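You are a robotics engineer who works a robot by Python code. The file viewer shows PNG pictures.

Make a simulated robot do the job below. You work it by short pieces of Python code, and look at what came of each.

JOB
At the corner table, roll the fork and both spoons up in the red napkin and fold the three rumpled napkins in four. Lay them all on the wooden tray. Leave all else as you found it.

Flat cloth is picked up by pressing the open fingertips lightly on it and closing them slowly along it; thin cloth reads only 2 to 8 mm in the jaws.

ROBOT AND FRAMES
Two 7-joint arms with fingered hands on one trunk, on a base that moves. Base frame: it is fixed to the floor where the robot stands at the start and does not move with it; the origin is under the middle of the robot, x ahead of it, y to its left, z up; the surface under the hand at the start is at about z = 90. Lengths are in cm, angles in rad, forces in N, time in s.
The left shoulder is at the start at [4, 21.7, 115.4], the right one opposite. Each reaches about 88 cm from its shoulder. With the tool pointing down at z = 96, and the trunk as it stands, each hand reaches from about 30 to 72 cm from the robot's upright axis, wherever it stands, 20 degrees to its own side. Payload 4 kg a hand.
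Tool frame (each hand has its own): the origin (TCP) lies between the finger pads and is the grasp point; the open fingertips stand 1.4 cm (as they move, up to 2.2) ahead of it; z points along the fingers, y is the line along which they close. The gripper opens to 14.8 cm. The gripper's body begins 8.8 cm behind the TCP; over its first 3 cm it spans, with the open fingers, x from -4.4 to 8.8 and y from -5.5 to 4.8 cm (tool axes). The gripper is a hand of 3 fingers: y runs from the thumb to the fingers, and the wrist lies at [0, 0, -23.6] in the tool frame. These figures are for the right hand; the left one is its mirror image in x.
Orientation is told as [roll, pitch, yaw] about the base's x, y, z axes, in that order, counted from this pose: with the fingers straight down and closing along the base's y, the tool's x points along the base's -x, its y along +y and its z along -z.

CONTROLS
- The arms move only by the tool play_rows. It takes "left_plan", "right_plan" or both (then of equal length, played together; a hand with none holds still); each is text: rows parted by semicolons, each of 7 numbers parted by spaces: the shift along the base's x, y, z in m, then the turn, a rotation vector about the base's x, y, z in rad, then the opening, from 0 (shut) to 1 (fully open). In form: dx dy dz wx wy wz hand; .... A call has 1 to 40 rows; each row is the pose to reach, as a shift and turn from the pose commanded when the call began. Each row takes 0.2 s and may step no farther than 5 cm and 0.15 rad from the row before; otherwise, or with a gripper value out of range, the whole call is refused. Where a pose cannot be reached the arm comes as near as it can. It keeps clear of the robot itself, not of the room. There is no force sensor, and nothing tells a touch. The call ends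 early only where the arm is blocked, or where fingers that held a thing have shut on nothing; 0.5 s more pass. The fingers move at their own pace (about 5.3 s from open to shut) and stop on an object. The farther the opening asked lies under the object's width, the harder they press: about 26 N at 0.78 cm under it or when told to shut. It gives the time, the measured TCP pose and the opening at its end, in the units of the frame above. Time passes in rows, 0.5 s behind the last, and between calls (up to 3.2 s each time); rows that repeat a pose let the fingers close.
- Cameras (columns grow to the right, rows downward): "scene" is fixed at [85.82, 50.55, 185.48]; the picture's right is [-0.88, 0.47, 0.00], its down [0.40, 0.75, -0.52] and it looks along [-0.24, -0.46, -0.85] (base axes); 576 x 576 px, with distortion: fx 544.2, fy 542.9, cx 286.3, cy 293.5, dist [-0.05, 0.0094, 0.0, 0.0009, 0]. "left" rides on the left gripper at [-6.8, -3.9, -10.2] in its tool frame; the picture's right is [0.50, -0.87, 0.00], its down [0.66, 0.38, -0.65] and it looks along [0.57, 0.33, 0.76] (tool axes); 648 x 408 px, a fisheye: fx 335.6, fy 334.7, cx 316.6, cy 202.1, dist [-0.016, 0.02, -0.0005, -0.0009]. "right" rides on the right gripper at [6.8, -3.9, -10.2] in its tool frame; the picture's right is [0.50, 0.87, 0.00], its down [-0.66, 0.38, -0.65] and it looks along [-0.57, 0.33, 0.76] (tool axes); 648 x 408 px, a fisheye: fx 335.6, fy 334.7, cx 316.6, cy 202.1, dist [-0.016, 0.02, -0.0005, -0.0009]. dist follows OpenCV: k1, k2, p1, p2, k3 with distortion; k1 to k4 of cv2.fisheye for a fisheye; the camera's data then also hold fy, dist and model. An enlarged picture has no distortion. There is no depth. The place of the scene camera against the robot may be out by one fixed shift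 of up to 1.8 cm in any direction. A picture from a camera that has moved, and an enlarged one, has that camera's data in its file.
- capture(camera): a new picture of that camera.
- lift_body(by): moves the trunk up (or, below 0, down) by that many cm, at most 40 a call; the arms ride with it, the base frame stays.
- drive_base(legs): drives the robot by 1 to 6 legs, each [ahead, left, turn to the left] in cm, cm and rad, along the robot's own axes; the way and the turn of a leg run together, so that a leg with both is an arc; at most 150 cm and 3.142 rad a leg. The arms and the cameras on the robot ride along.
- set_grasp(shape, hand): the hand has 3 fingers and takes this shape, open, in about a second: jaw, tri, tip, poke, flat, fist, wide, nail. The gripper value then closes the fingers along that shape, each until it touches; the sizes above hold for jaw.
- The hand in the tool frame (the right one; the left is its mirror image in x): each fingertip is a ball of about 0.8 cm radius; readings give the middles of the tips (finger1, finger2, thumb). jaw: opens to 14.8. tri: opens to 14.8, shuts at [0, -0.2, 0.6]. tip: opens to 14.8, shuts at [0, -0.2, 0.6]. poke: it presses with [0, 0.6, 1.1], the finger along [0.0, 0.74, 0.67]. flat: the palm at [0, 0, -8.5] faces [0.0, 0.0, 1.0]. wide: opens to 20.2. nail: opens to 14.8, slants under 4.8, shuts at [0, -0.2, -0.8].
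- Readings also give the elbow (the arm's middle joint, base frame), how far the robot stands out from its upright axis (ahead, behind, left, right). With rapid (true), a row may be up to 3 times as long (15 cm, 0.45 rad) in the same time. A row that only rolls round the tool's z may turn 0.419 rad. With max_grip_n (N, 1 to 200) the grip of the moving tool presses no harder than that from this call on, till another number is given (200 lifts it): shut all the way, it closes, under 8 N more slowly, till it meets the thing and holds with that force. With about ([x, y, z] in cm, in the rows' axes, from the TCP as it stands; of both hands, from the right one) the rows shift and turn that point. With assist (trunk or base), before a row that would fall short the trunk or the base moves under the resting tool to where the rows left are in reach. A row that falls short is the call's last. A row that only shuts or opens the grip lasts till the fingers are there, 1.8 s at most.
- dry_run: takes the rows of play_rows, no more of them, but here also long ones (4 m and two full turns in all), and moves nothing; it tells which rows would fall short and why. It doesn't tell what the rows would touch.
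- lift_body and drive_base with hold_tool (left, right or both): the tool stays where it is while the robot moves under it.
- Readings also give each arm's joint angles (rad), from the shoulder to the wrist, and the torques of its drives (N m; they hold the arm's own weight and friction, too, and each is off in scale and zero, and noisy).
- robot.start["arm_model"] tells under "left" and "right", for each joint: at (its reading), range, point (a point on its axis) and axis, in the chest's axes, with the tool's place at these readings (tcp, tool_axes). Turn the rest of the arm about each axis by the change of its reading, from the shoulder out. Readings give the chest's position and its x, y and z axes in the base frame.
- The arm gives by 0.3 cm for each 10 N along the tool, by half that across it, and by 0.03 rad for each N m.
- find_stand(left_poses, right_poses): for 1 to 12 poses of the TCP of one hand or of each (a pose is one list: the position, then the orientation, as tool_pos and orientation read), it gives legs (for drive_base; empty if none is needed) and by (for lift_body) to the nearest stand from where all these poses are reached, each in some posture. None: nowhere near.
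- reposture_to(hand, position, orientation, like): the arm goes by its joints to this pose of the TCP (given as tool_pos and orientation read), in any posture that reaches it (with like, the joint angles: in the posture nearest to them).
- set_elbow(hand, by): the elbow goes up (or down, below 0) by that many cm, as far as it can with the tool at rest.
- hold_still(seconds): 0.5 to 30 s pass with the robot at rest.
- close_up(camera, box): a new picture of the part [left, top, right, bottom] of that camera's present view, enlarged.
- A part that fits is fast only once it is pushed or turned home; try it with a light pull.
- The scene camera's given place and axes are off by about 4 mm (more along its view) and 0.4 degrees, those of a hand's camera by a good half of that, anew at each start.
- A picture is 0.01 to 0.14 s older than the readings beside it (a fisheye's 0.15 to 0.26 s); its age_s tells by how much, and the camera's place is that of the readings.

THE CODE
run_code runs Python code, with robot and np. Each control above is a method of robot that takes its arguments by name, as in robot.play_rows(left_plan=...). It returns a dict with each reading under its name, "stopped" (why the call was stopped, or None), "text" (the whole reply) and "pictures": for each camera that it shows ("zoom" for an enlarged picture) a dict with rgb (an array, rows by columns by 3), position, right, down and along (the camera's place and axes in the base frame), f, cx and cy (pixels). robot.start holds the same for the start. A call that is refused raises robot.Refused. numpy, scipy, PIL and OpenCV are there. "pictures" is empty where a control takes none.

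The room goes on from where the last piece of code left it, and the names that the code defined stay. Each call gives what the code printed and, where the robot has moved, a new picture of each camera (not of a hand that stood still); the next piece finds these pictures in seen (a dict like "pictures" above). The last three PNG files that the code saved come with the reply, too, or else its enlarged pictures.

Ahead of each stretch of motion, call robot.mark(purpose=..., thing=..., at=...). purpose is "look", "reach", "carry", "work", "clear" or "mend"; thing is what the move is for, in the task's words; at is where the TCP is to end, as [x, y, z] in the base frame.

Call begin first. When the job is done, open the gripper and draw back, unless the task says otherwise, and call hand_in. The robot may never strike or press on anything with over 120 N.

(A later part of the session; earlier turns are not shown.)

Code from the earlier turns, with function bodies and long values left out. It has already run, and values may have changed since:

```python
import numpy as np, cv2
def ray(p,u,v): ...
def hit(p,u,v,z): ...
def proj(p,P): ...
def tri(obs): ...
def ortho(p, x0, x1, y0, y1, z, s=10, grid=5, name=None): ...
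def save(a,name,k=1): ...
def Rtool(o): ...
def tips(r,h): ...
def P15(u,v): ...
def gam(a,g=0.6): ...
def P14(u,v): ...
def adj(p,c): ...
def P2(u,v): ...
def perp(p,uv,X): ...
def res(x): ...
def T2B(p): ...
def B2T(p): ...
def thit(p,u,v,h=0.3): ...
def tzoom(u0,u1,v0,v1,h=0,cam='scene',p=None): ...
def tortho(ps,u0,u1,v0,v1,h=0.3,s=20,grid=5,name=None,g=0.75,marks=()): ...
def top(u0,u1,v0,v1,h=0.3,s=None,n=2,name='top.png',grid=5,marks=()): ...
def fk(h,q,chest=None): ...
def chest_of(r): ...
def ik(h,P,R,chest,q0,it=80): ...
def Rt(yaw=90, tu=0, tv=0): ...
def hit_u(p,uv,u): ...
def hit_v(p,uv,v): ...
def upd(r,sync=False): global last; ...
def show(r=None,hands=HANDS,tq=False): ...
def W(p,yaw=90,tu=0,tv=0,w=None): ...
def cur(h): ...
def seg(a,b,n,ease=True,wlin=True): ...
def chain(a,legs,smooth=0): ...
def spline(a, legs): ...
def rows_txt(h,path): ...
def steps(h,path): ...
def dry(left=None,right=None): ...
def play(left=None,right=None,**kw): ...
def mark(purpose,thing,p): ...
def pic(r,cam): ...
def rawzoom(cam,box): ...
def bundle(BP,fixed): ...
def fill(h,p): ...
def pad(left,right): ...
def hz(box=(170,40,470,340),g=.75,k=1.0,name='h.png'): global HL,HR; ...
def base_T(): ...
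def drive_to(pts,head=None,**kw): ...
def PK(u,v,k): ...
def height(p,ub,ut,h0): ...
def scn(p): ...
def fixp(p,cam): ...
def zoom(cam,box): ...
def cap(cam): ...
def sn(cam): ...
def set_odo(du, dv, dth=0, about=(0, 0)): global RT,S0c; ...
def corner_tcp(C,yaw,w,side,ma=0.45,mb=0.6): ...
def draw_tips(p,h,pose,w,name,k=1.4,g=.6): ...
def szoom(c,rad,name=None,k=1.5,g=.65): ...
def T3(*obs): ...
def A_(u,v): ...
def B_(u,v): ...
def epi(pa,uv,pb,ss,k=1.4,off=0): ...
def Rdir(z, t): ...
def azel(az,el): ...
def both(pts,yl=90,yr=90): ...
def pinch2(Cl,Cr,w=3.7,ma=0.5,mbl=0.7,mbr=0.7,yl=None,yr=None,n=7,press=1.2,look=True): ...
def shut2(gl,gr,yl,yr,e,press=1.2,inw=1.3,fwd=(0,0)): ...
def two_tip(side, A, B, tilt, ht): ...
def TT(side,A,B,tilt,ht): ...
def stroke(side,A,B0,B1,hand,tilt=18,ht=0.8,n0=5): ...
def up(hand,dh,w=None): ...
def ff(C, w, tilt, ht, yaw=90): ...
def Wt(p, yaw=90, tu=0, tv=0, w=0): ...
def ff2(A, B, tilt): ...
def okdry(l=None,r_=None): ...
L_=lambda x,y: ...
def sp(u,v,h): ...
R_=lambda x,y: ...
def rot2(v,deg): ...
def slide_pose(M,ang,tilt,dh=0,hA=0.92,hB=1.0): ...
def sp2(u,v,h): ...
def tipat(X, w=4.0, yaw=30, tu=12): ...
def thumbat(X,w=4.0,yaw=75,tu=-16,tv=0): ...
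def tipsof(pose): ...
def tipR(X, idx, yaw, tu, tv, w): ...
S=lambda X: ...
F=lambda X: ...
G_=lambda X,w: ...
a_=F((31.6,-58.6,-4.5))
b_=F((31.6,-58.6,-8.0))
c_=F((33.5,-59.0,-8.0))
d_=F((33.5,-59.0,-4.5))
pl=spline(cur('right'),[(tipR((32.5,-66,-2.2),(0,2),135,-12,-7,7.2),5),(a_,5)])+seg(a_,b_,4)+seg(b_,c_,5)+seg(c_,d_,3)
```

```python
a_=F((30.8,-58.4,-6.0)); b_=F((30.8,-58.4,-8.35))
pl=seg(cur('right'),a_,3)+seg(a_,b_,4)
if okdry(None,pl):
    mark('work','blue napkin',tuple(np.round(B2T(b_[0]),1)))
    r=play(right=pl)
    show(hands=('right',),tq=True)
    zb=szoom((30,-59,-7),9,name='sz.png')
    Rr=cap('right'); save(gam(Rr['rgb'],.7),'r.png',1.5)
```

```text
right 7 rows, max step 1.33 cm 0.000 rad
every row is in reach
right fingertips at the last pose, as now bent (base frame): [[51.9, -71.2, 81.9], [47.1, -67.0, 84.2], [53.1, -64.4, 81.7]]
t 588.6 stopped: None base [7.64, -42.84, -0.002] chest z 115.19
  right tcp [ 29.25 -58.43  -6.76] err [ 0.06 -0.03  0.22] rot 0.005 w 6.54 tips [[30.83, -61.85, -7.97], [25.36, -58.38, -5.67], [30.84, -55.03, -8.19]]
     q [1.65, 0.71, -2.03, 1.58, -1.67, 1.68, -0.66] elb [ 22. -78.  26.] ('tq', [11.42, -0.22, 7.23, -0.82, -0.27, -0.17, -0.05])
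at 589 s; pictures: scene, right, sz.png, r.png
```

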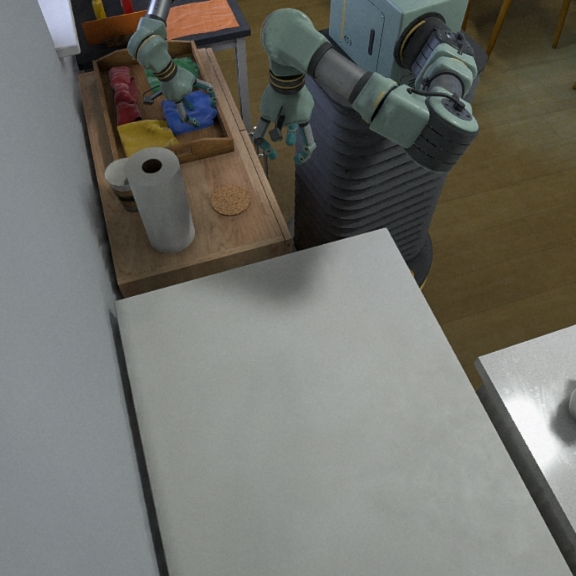

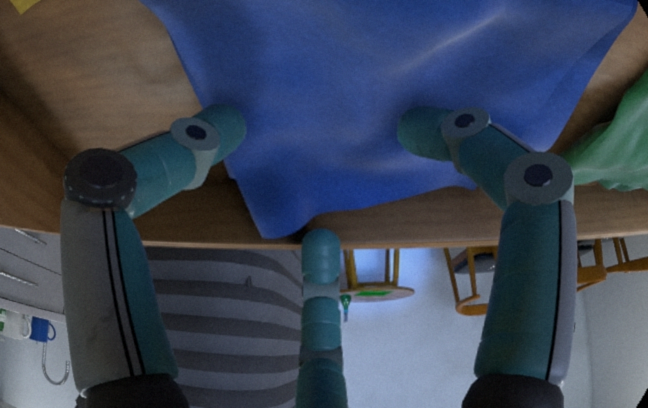

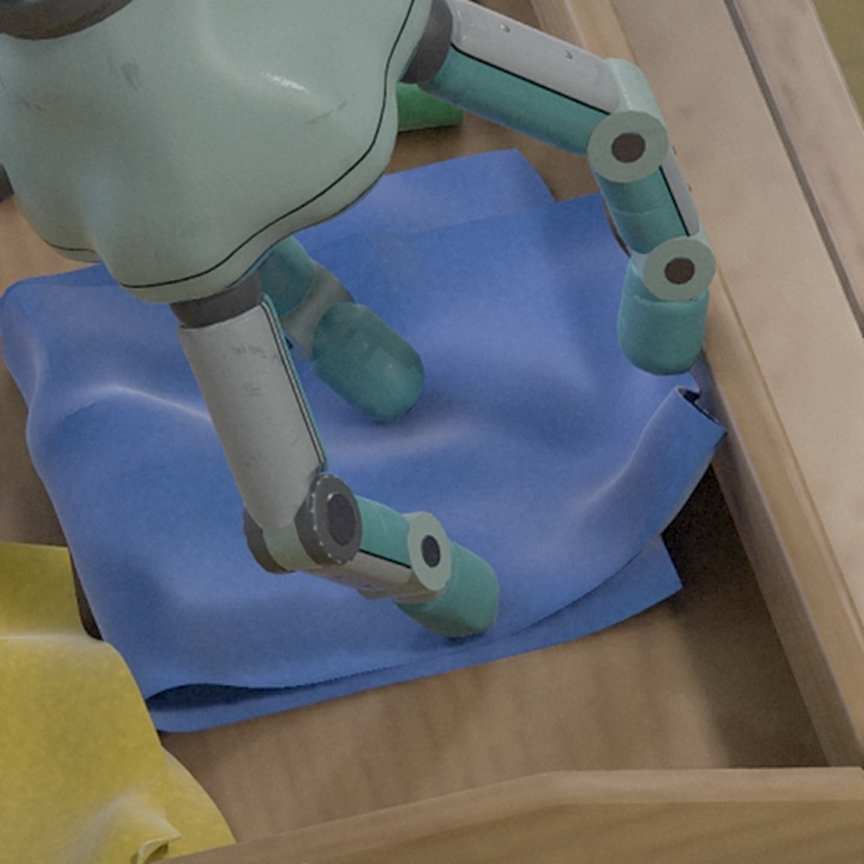

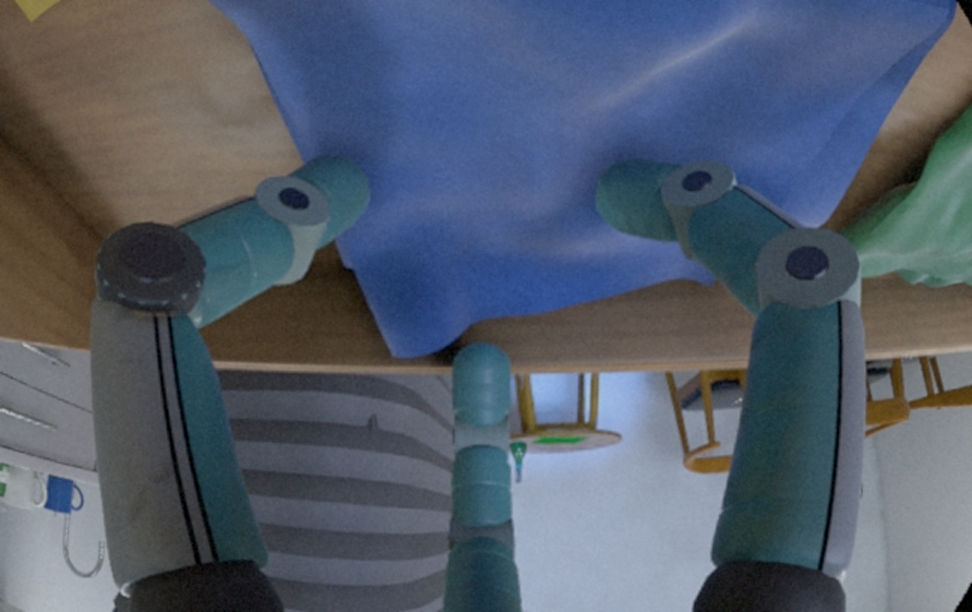

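```python
c_=F((32.7,-58.8,-8.35)); d_=F((32.7,-58.8,-4.5))
pl=seg(cur('right'),c_,6)+seg(c_,d_,3)
if okdry(None,pl):
    mark('work','blue napkin',tuple(np.round(B2T(c_[0]),1)))
    r=play(right=pl)
    show(hands=('right',))
    zb=szoom((32,-60,-6),12,name='sz.png')
    Rr=cap('right'); save(gam(Rr['rgb'],.7),'r.png',1.5)
```

```text
right 9 rows, max step 1.63 cm 0.000 rad
every row is in reach
right fingertips at the last pose, as now bent (base frame): [[53.8, -71.9, 85.7], [48.9, -67.7, 88.1], [54.9, -65.1, 85.6]]
t 591.0 stopped: None base [7.64, -42.84, -0.002] chest z 115.19
  right tcp [ 31.15 -58.87  -3.14] err [ 0.05 -0.07 -0.01] rot 0.005 w 6.51 tips [[32.79, -62.41, -4.43], [27.26, -58.82, -2.05], [32.74, -55.28, -4.55]]
     q [1.72, 0.7, -2.04, 1.52, -1.65, 1.78, -0.75] elb [ 22. -78.  28.]
at 591 s; pictures: scene, right, sz.png, r.png
```

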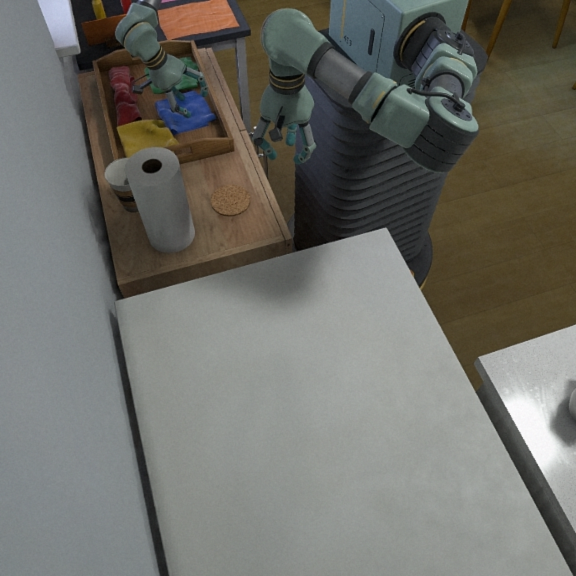

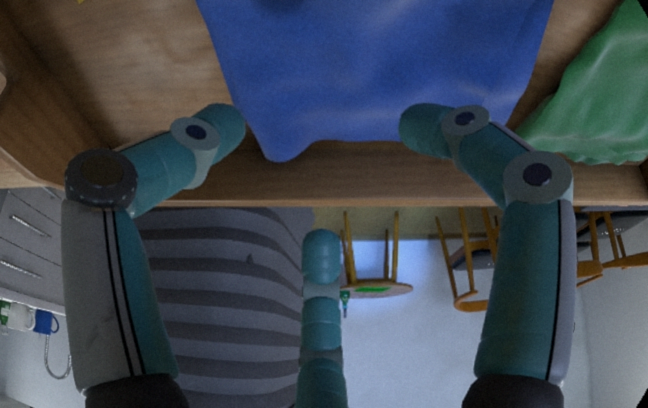

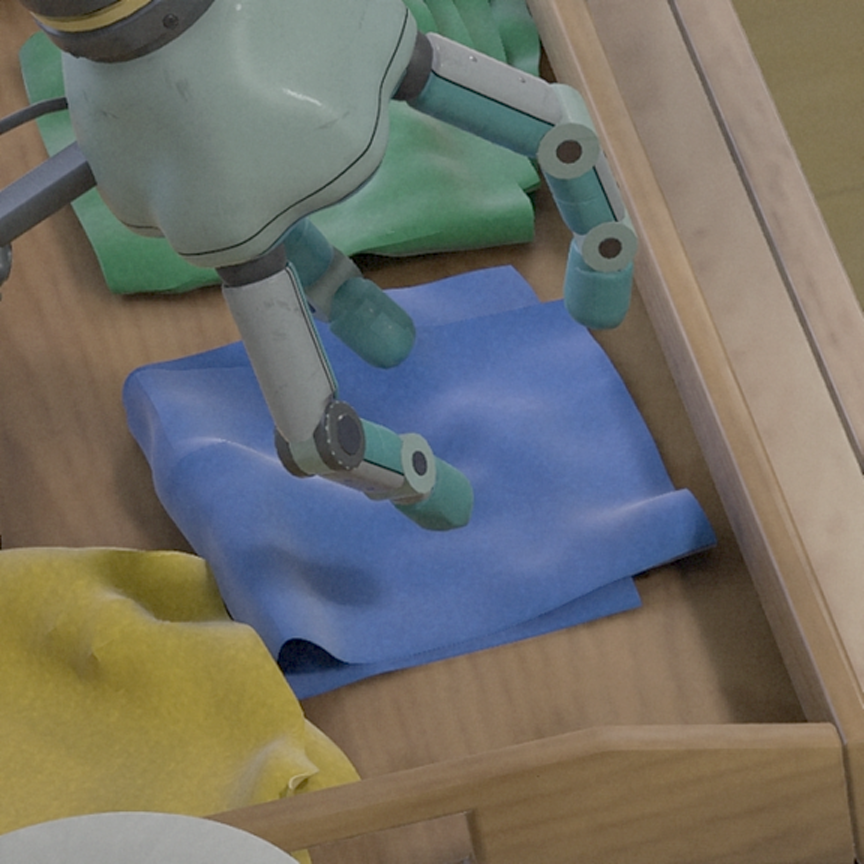

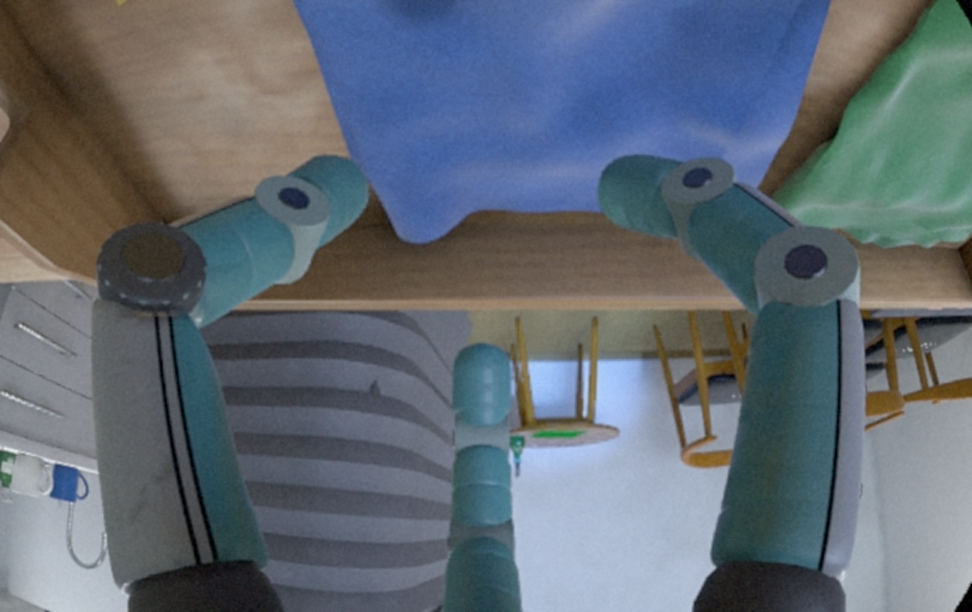

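```python
pl=spline(cur('right'),[(W((29,-60,3),140,-12,0,6.5),4),(W((25,-64,12),120,4,0,6.5),6)])
if okdry(None,pl):
    mark('clear','blue napkin',(25,-64,12))
    r=play(right=pl)
    show(hands=('right',))
    zb=szoom((38,-64,-6),20,name='tray_now.png',k=1.8)
    top(20,56,-92,-44,-8.2,n=3,grid=2,name='tray_top.png')
    zy=szoom((40,-57,-7),9,name='sz.png')
```

```text
right 10 rows, max step 1.87 cm 0.074 rad
every row is in reach
right fingertips at the last pose, as now bent (base frame): [[45.3, -76.5, 101.5], [42.8, -69.9, 101.3], [49.8, -71.0, 101.8]]
t 593.6 stopped: None base [7.64, -42.84, -0.002] chest z 115.31
  right tcp [ 25.06 -64.07  12.03] err [ 0.06 -0.07  0.03] rot 0.006 w 6.51 tips [[25.07, -68.15, 11.51], [21.67, -62.03, 11.21], [28.64, -61.98, 11.64]]
     q [2.17, 1.08, -1.94, 2.21, -1.9, 1.84, 0.13] elb [ 11. -89.  36.]
at 594 s; pictures: scene, right, tray_now.png, tray_top.png, sz.png
```

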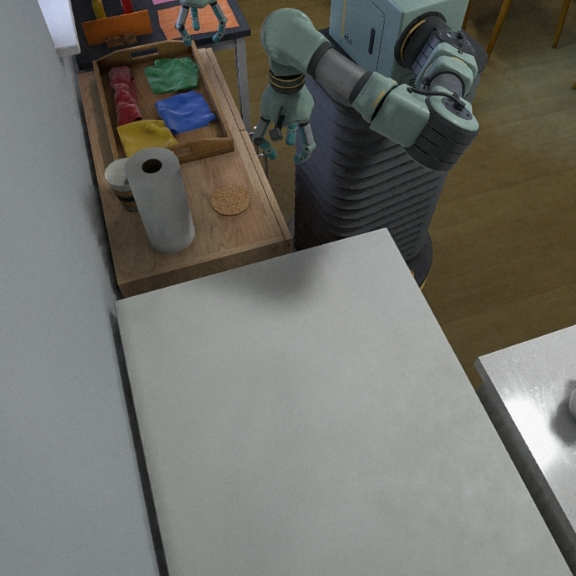

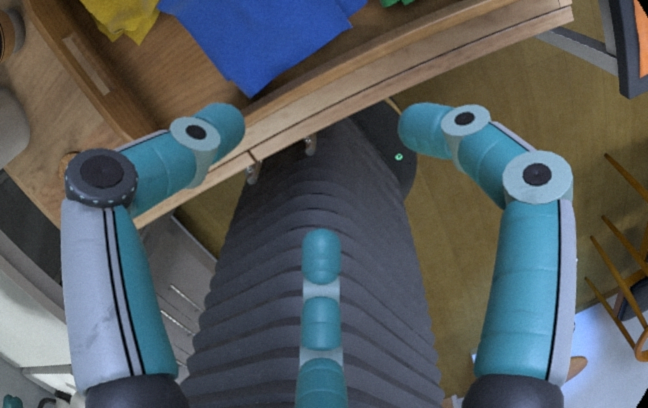

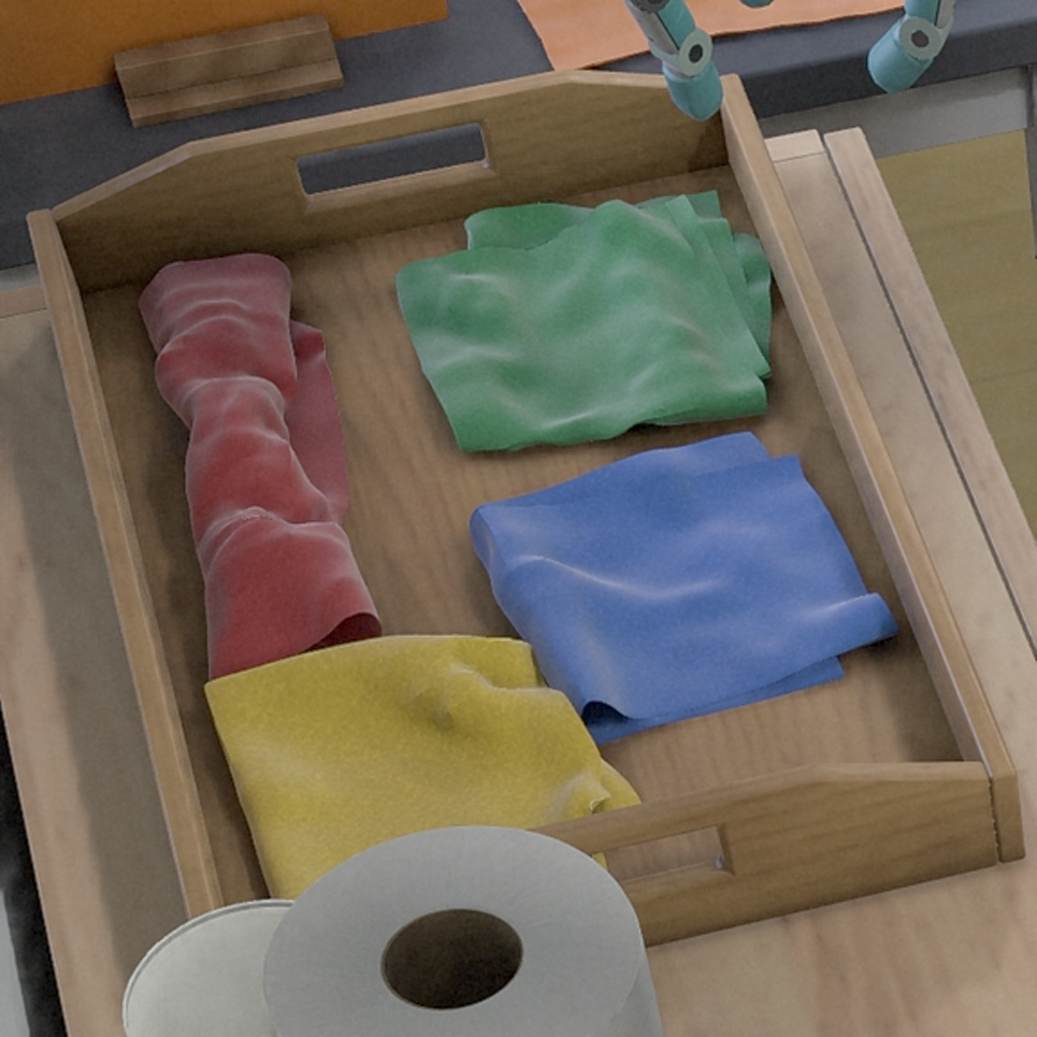

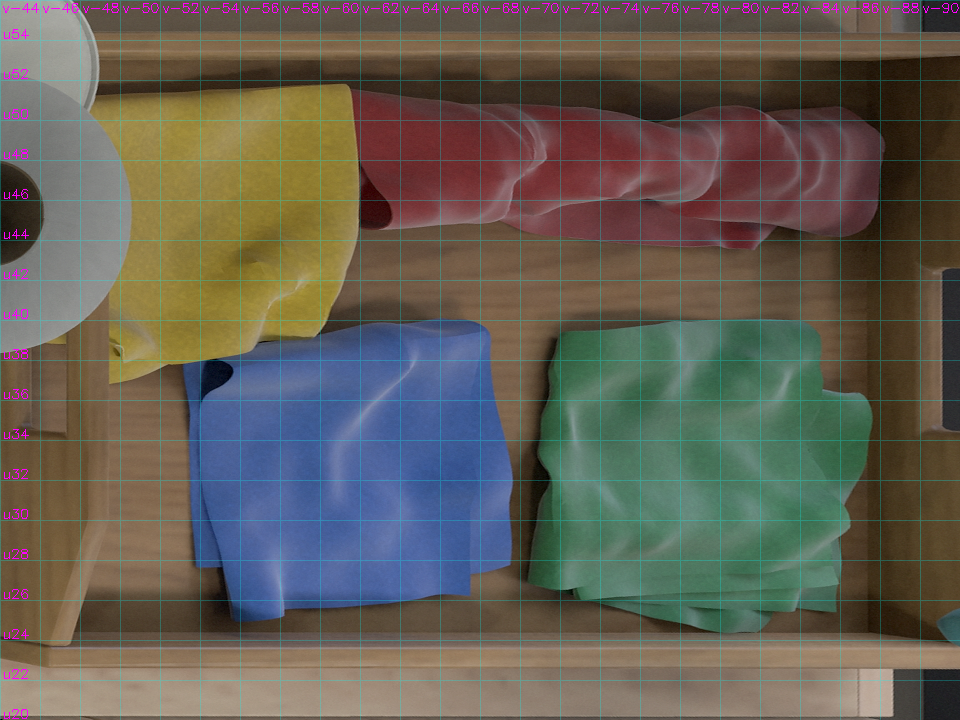

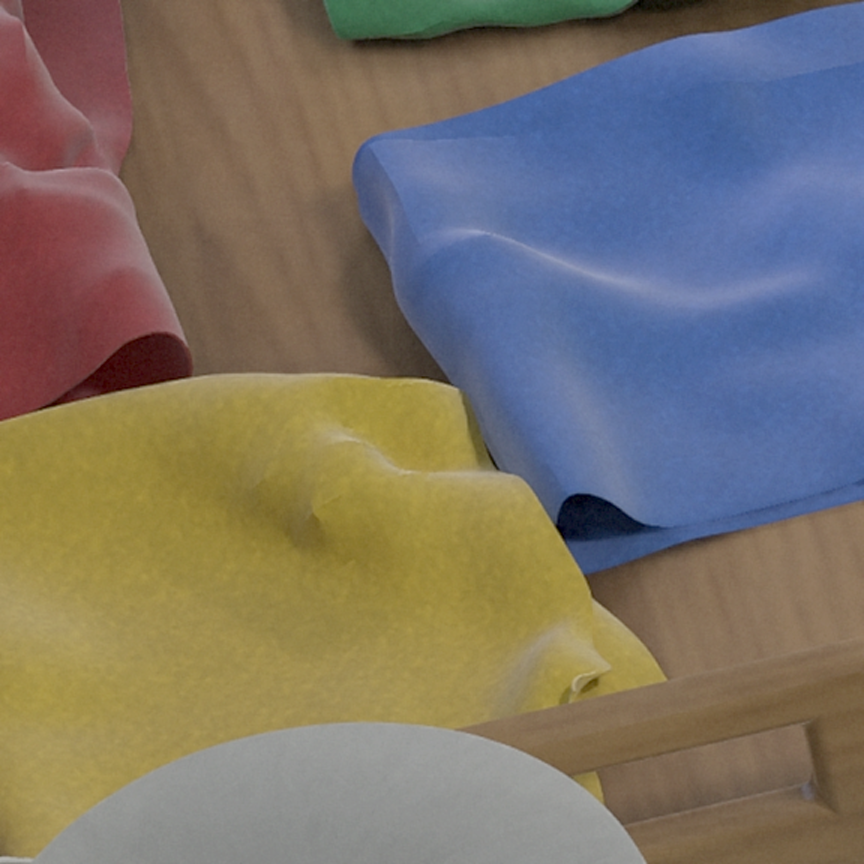

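```python
pr=spline(cur('right'),[(W((21,-64,24),112,0,0,12),10)])
PL,RL,wl=cur('left'); plf=seg(cur('left'),(PL+np.array([0,0,4.]),RL,12),10)
if okdry(plf,pr):
    mark('clear','napkins on the wooden tray',(21,-64,24))
    r=play(left=plf,right=pr)
    show(hands=('right','left'))
s1=cap('scene'); s0=robot.start['pictures']['scene']['rgb']
save(gam(np.hstack([s0,s1['rgb']]),.75),'cmp.png',1.5)
zb=szoom((38,-60,-6),27,name='tray_now.png',k=1.8)
```

```text
left 10 rows, max step 0.52 cm 0.000 rad
right 10 rows, max step 1.26 cm 0.016 rad
every row is in reach
left fingertips at the last pose, as now bent (base frame): [[48.4, -15.4, 113.4], [47.6, -20.1, 113.4], [52.2, -18.5, 113.6]]
right fingertips at the last pose, as now bent (base frame): [[40.8, -75.7, 113.5], [39.2, -68.9, 113.5], [46.0, -70.9, 113.5]]
t 596.2 stopped: None base [7.64, -42.84, -0.002] chest z 115.23
  right tcp [ 21.   -64.07  24.04] err [-0.   -0.07  0.04] rot 0.002 w 12.0 tips [[20.06, -70.68, 23.4], [15.64, -59.95, 23.45], [27.33, -61.51, 23.49]]
     q [2.45, 1.02, -1.88, 2.09, -1.72, 2.17, 0.06] elb [  9. -89.  41.] 
  left tcp [19.78 -9.82 23.91] err [ 0.04 -0.23  0.01] rot 0.004 w 11.82 tips [[16.39, -3.89, 23.29], [16.36, -15.71, 23.28], [26.62, -9.8, 23.28]]
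     q [2.13, 0.84, -1.59, 1.87, -1.95, 2.32, 0.08] elb [ 1. 10. 39.]
at 596 s; pictures: scene, right, left, cmp.png, tray_now.png
```

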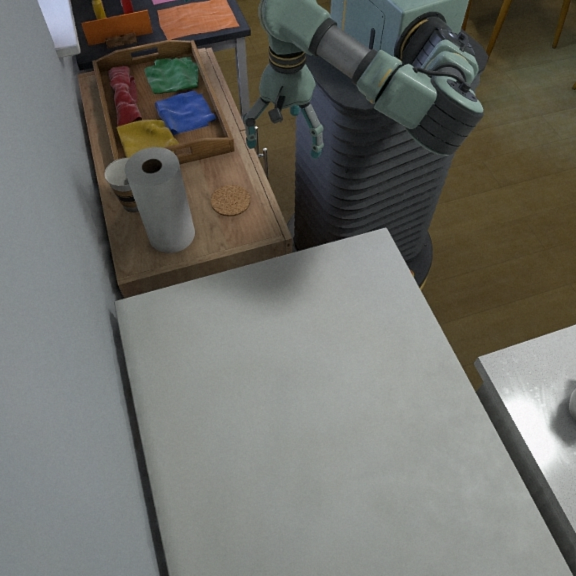

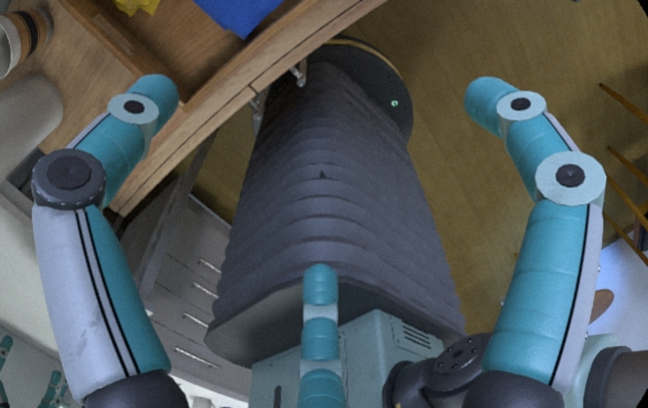

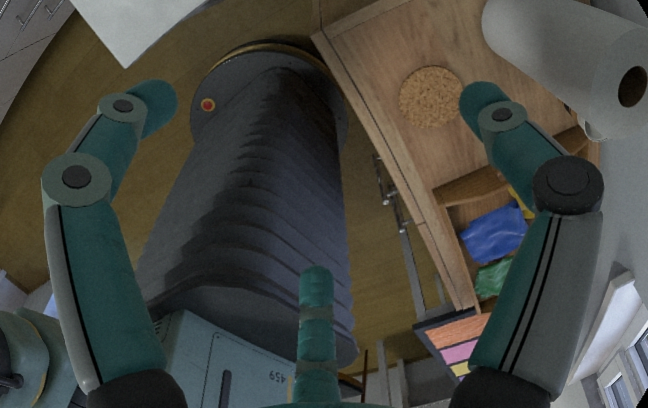

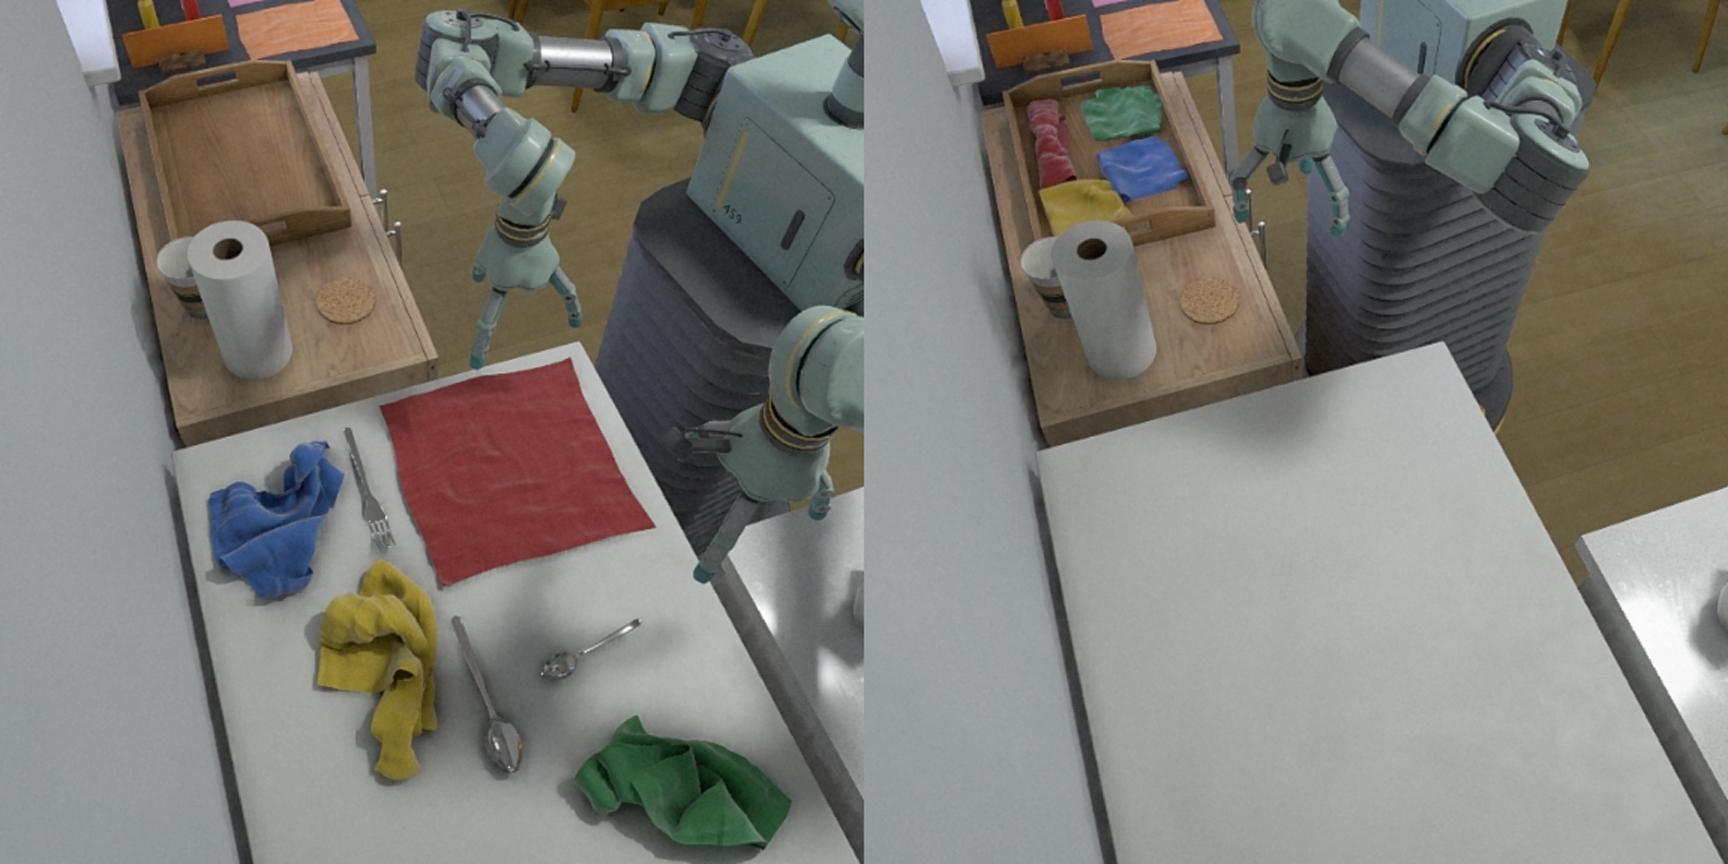

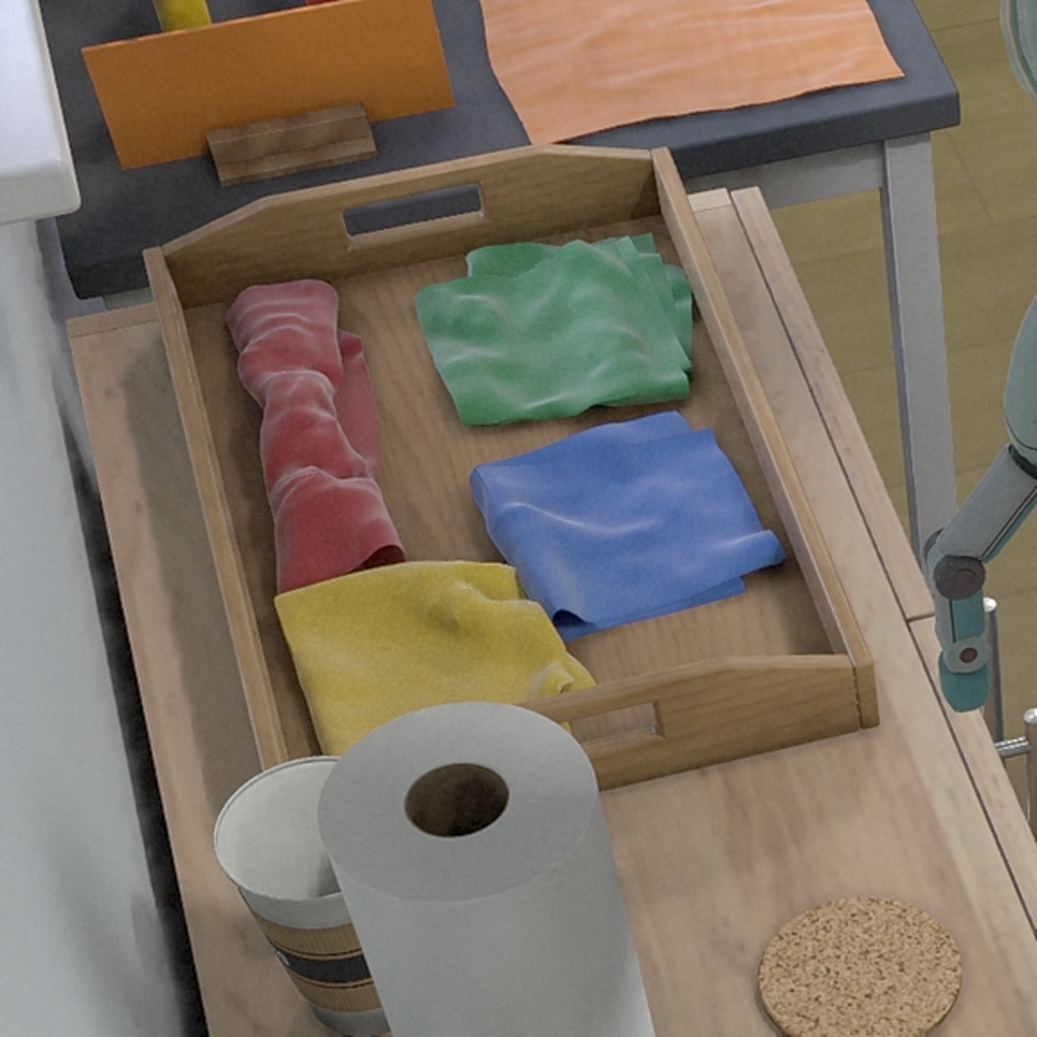

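Request:
hand_in()

```text
Handed in.
```

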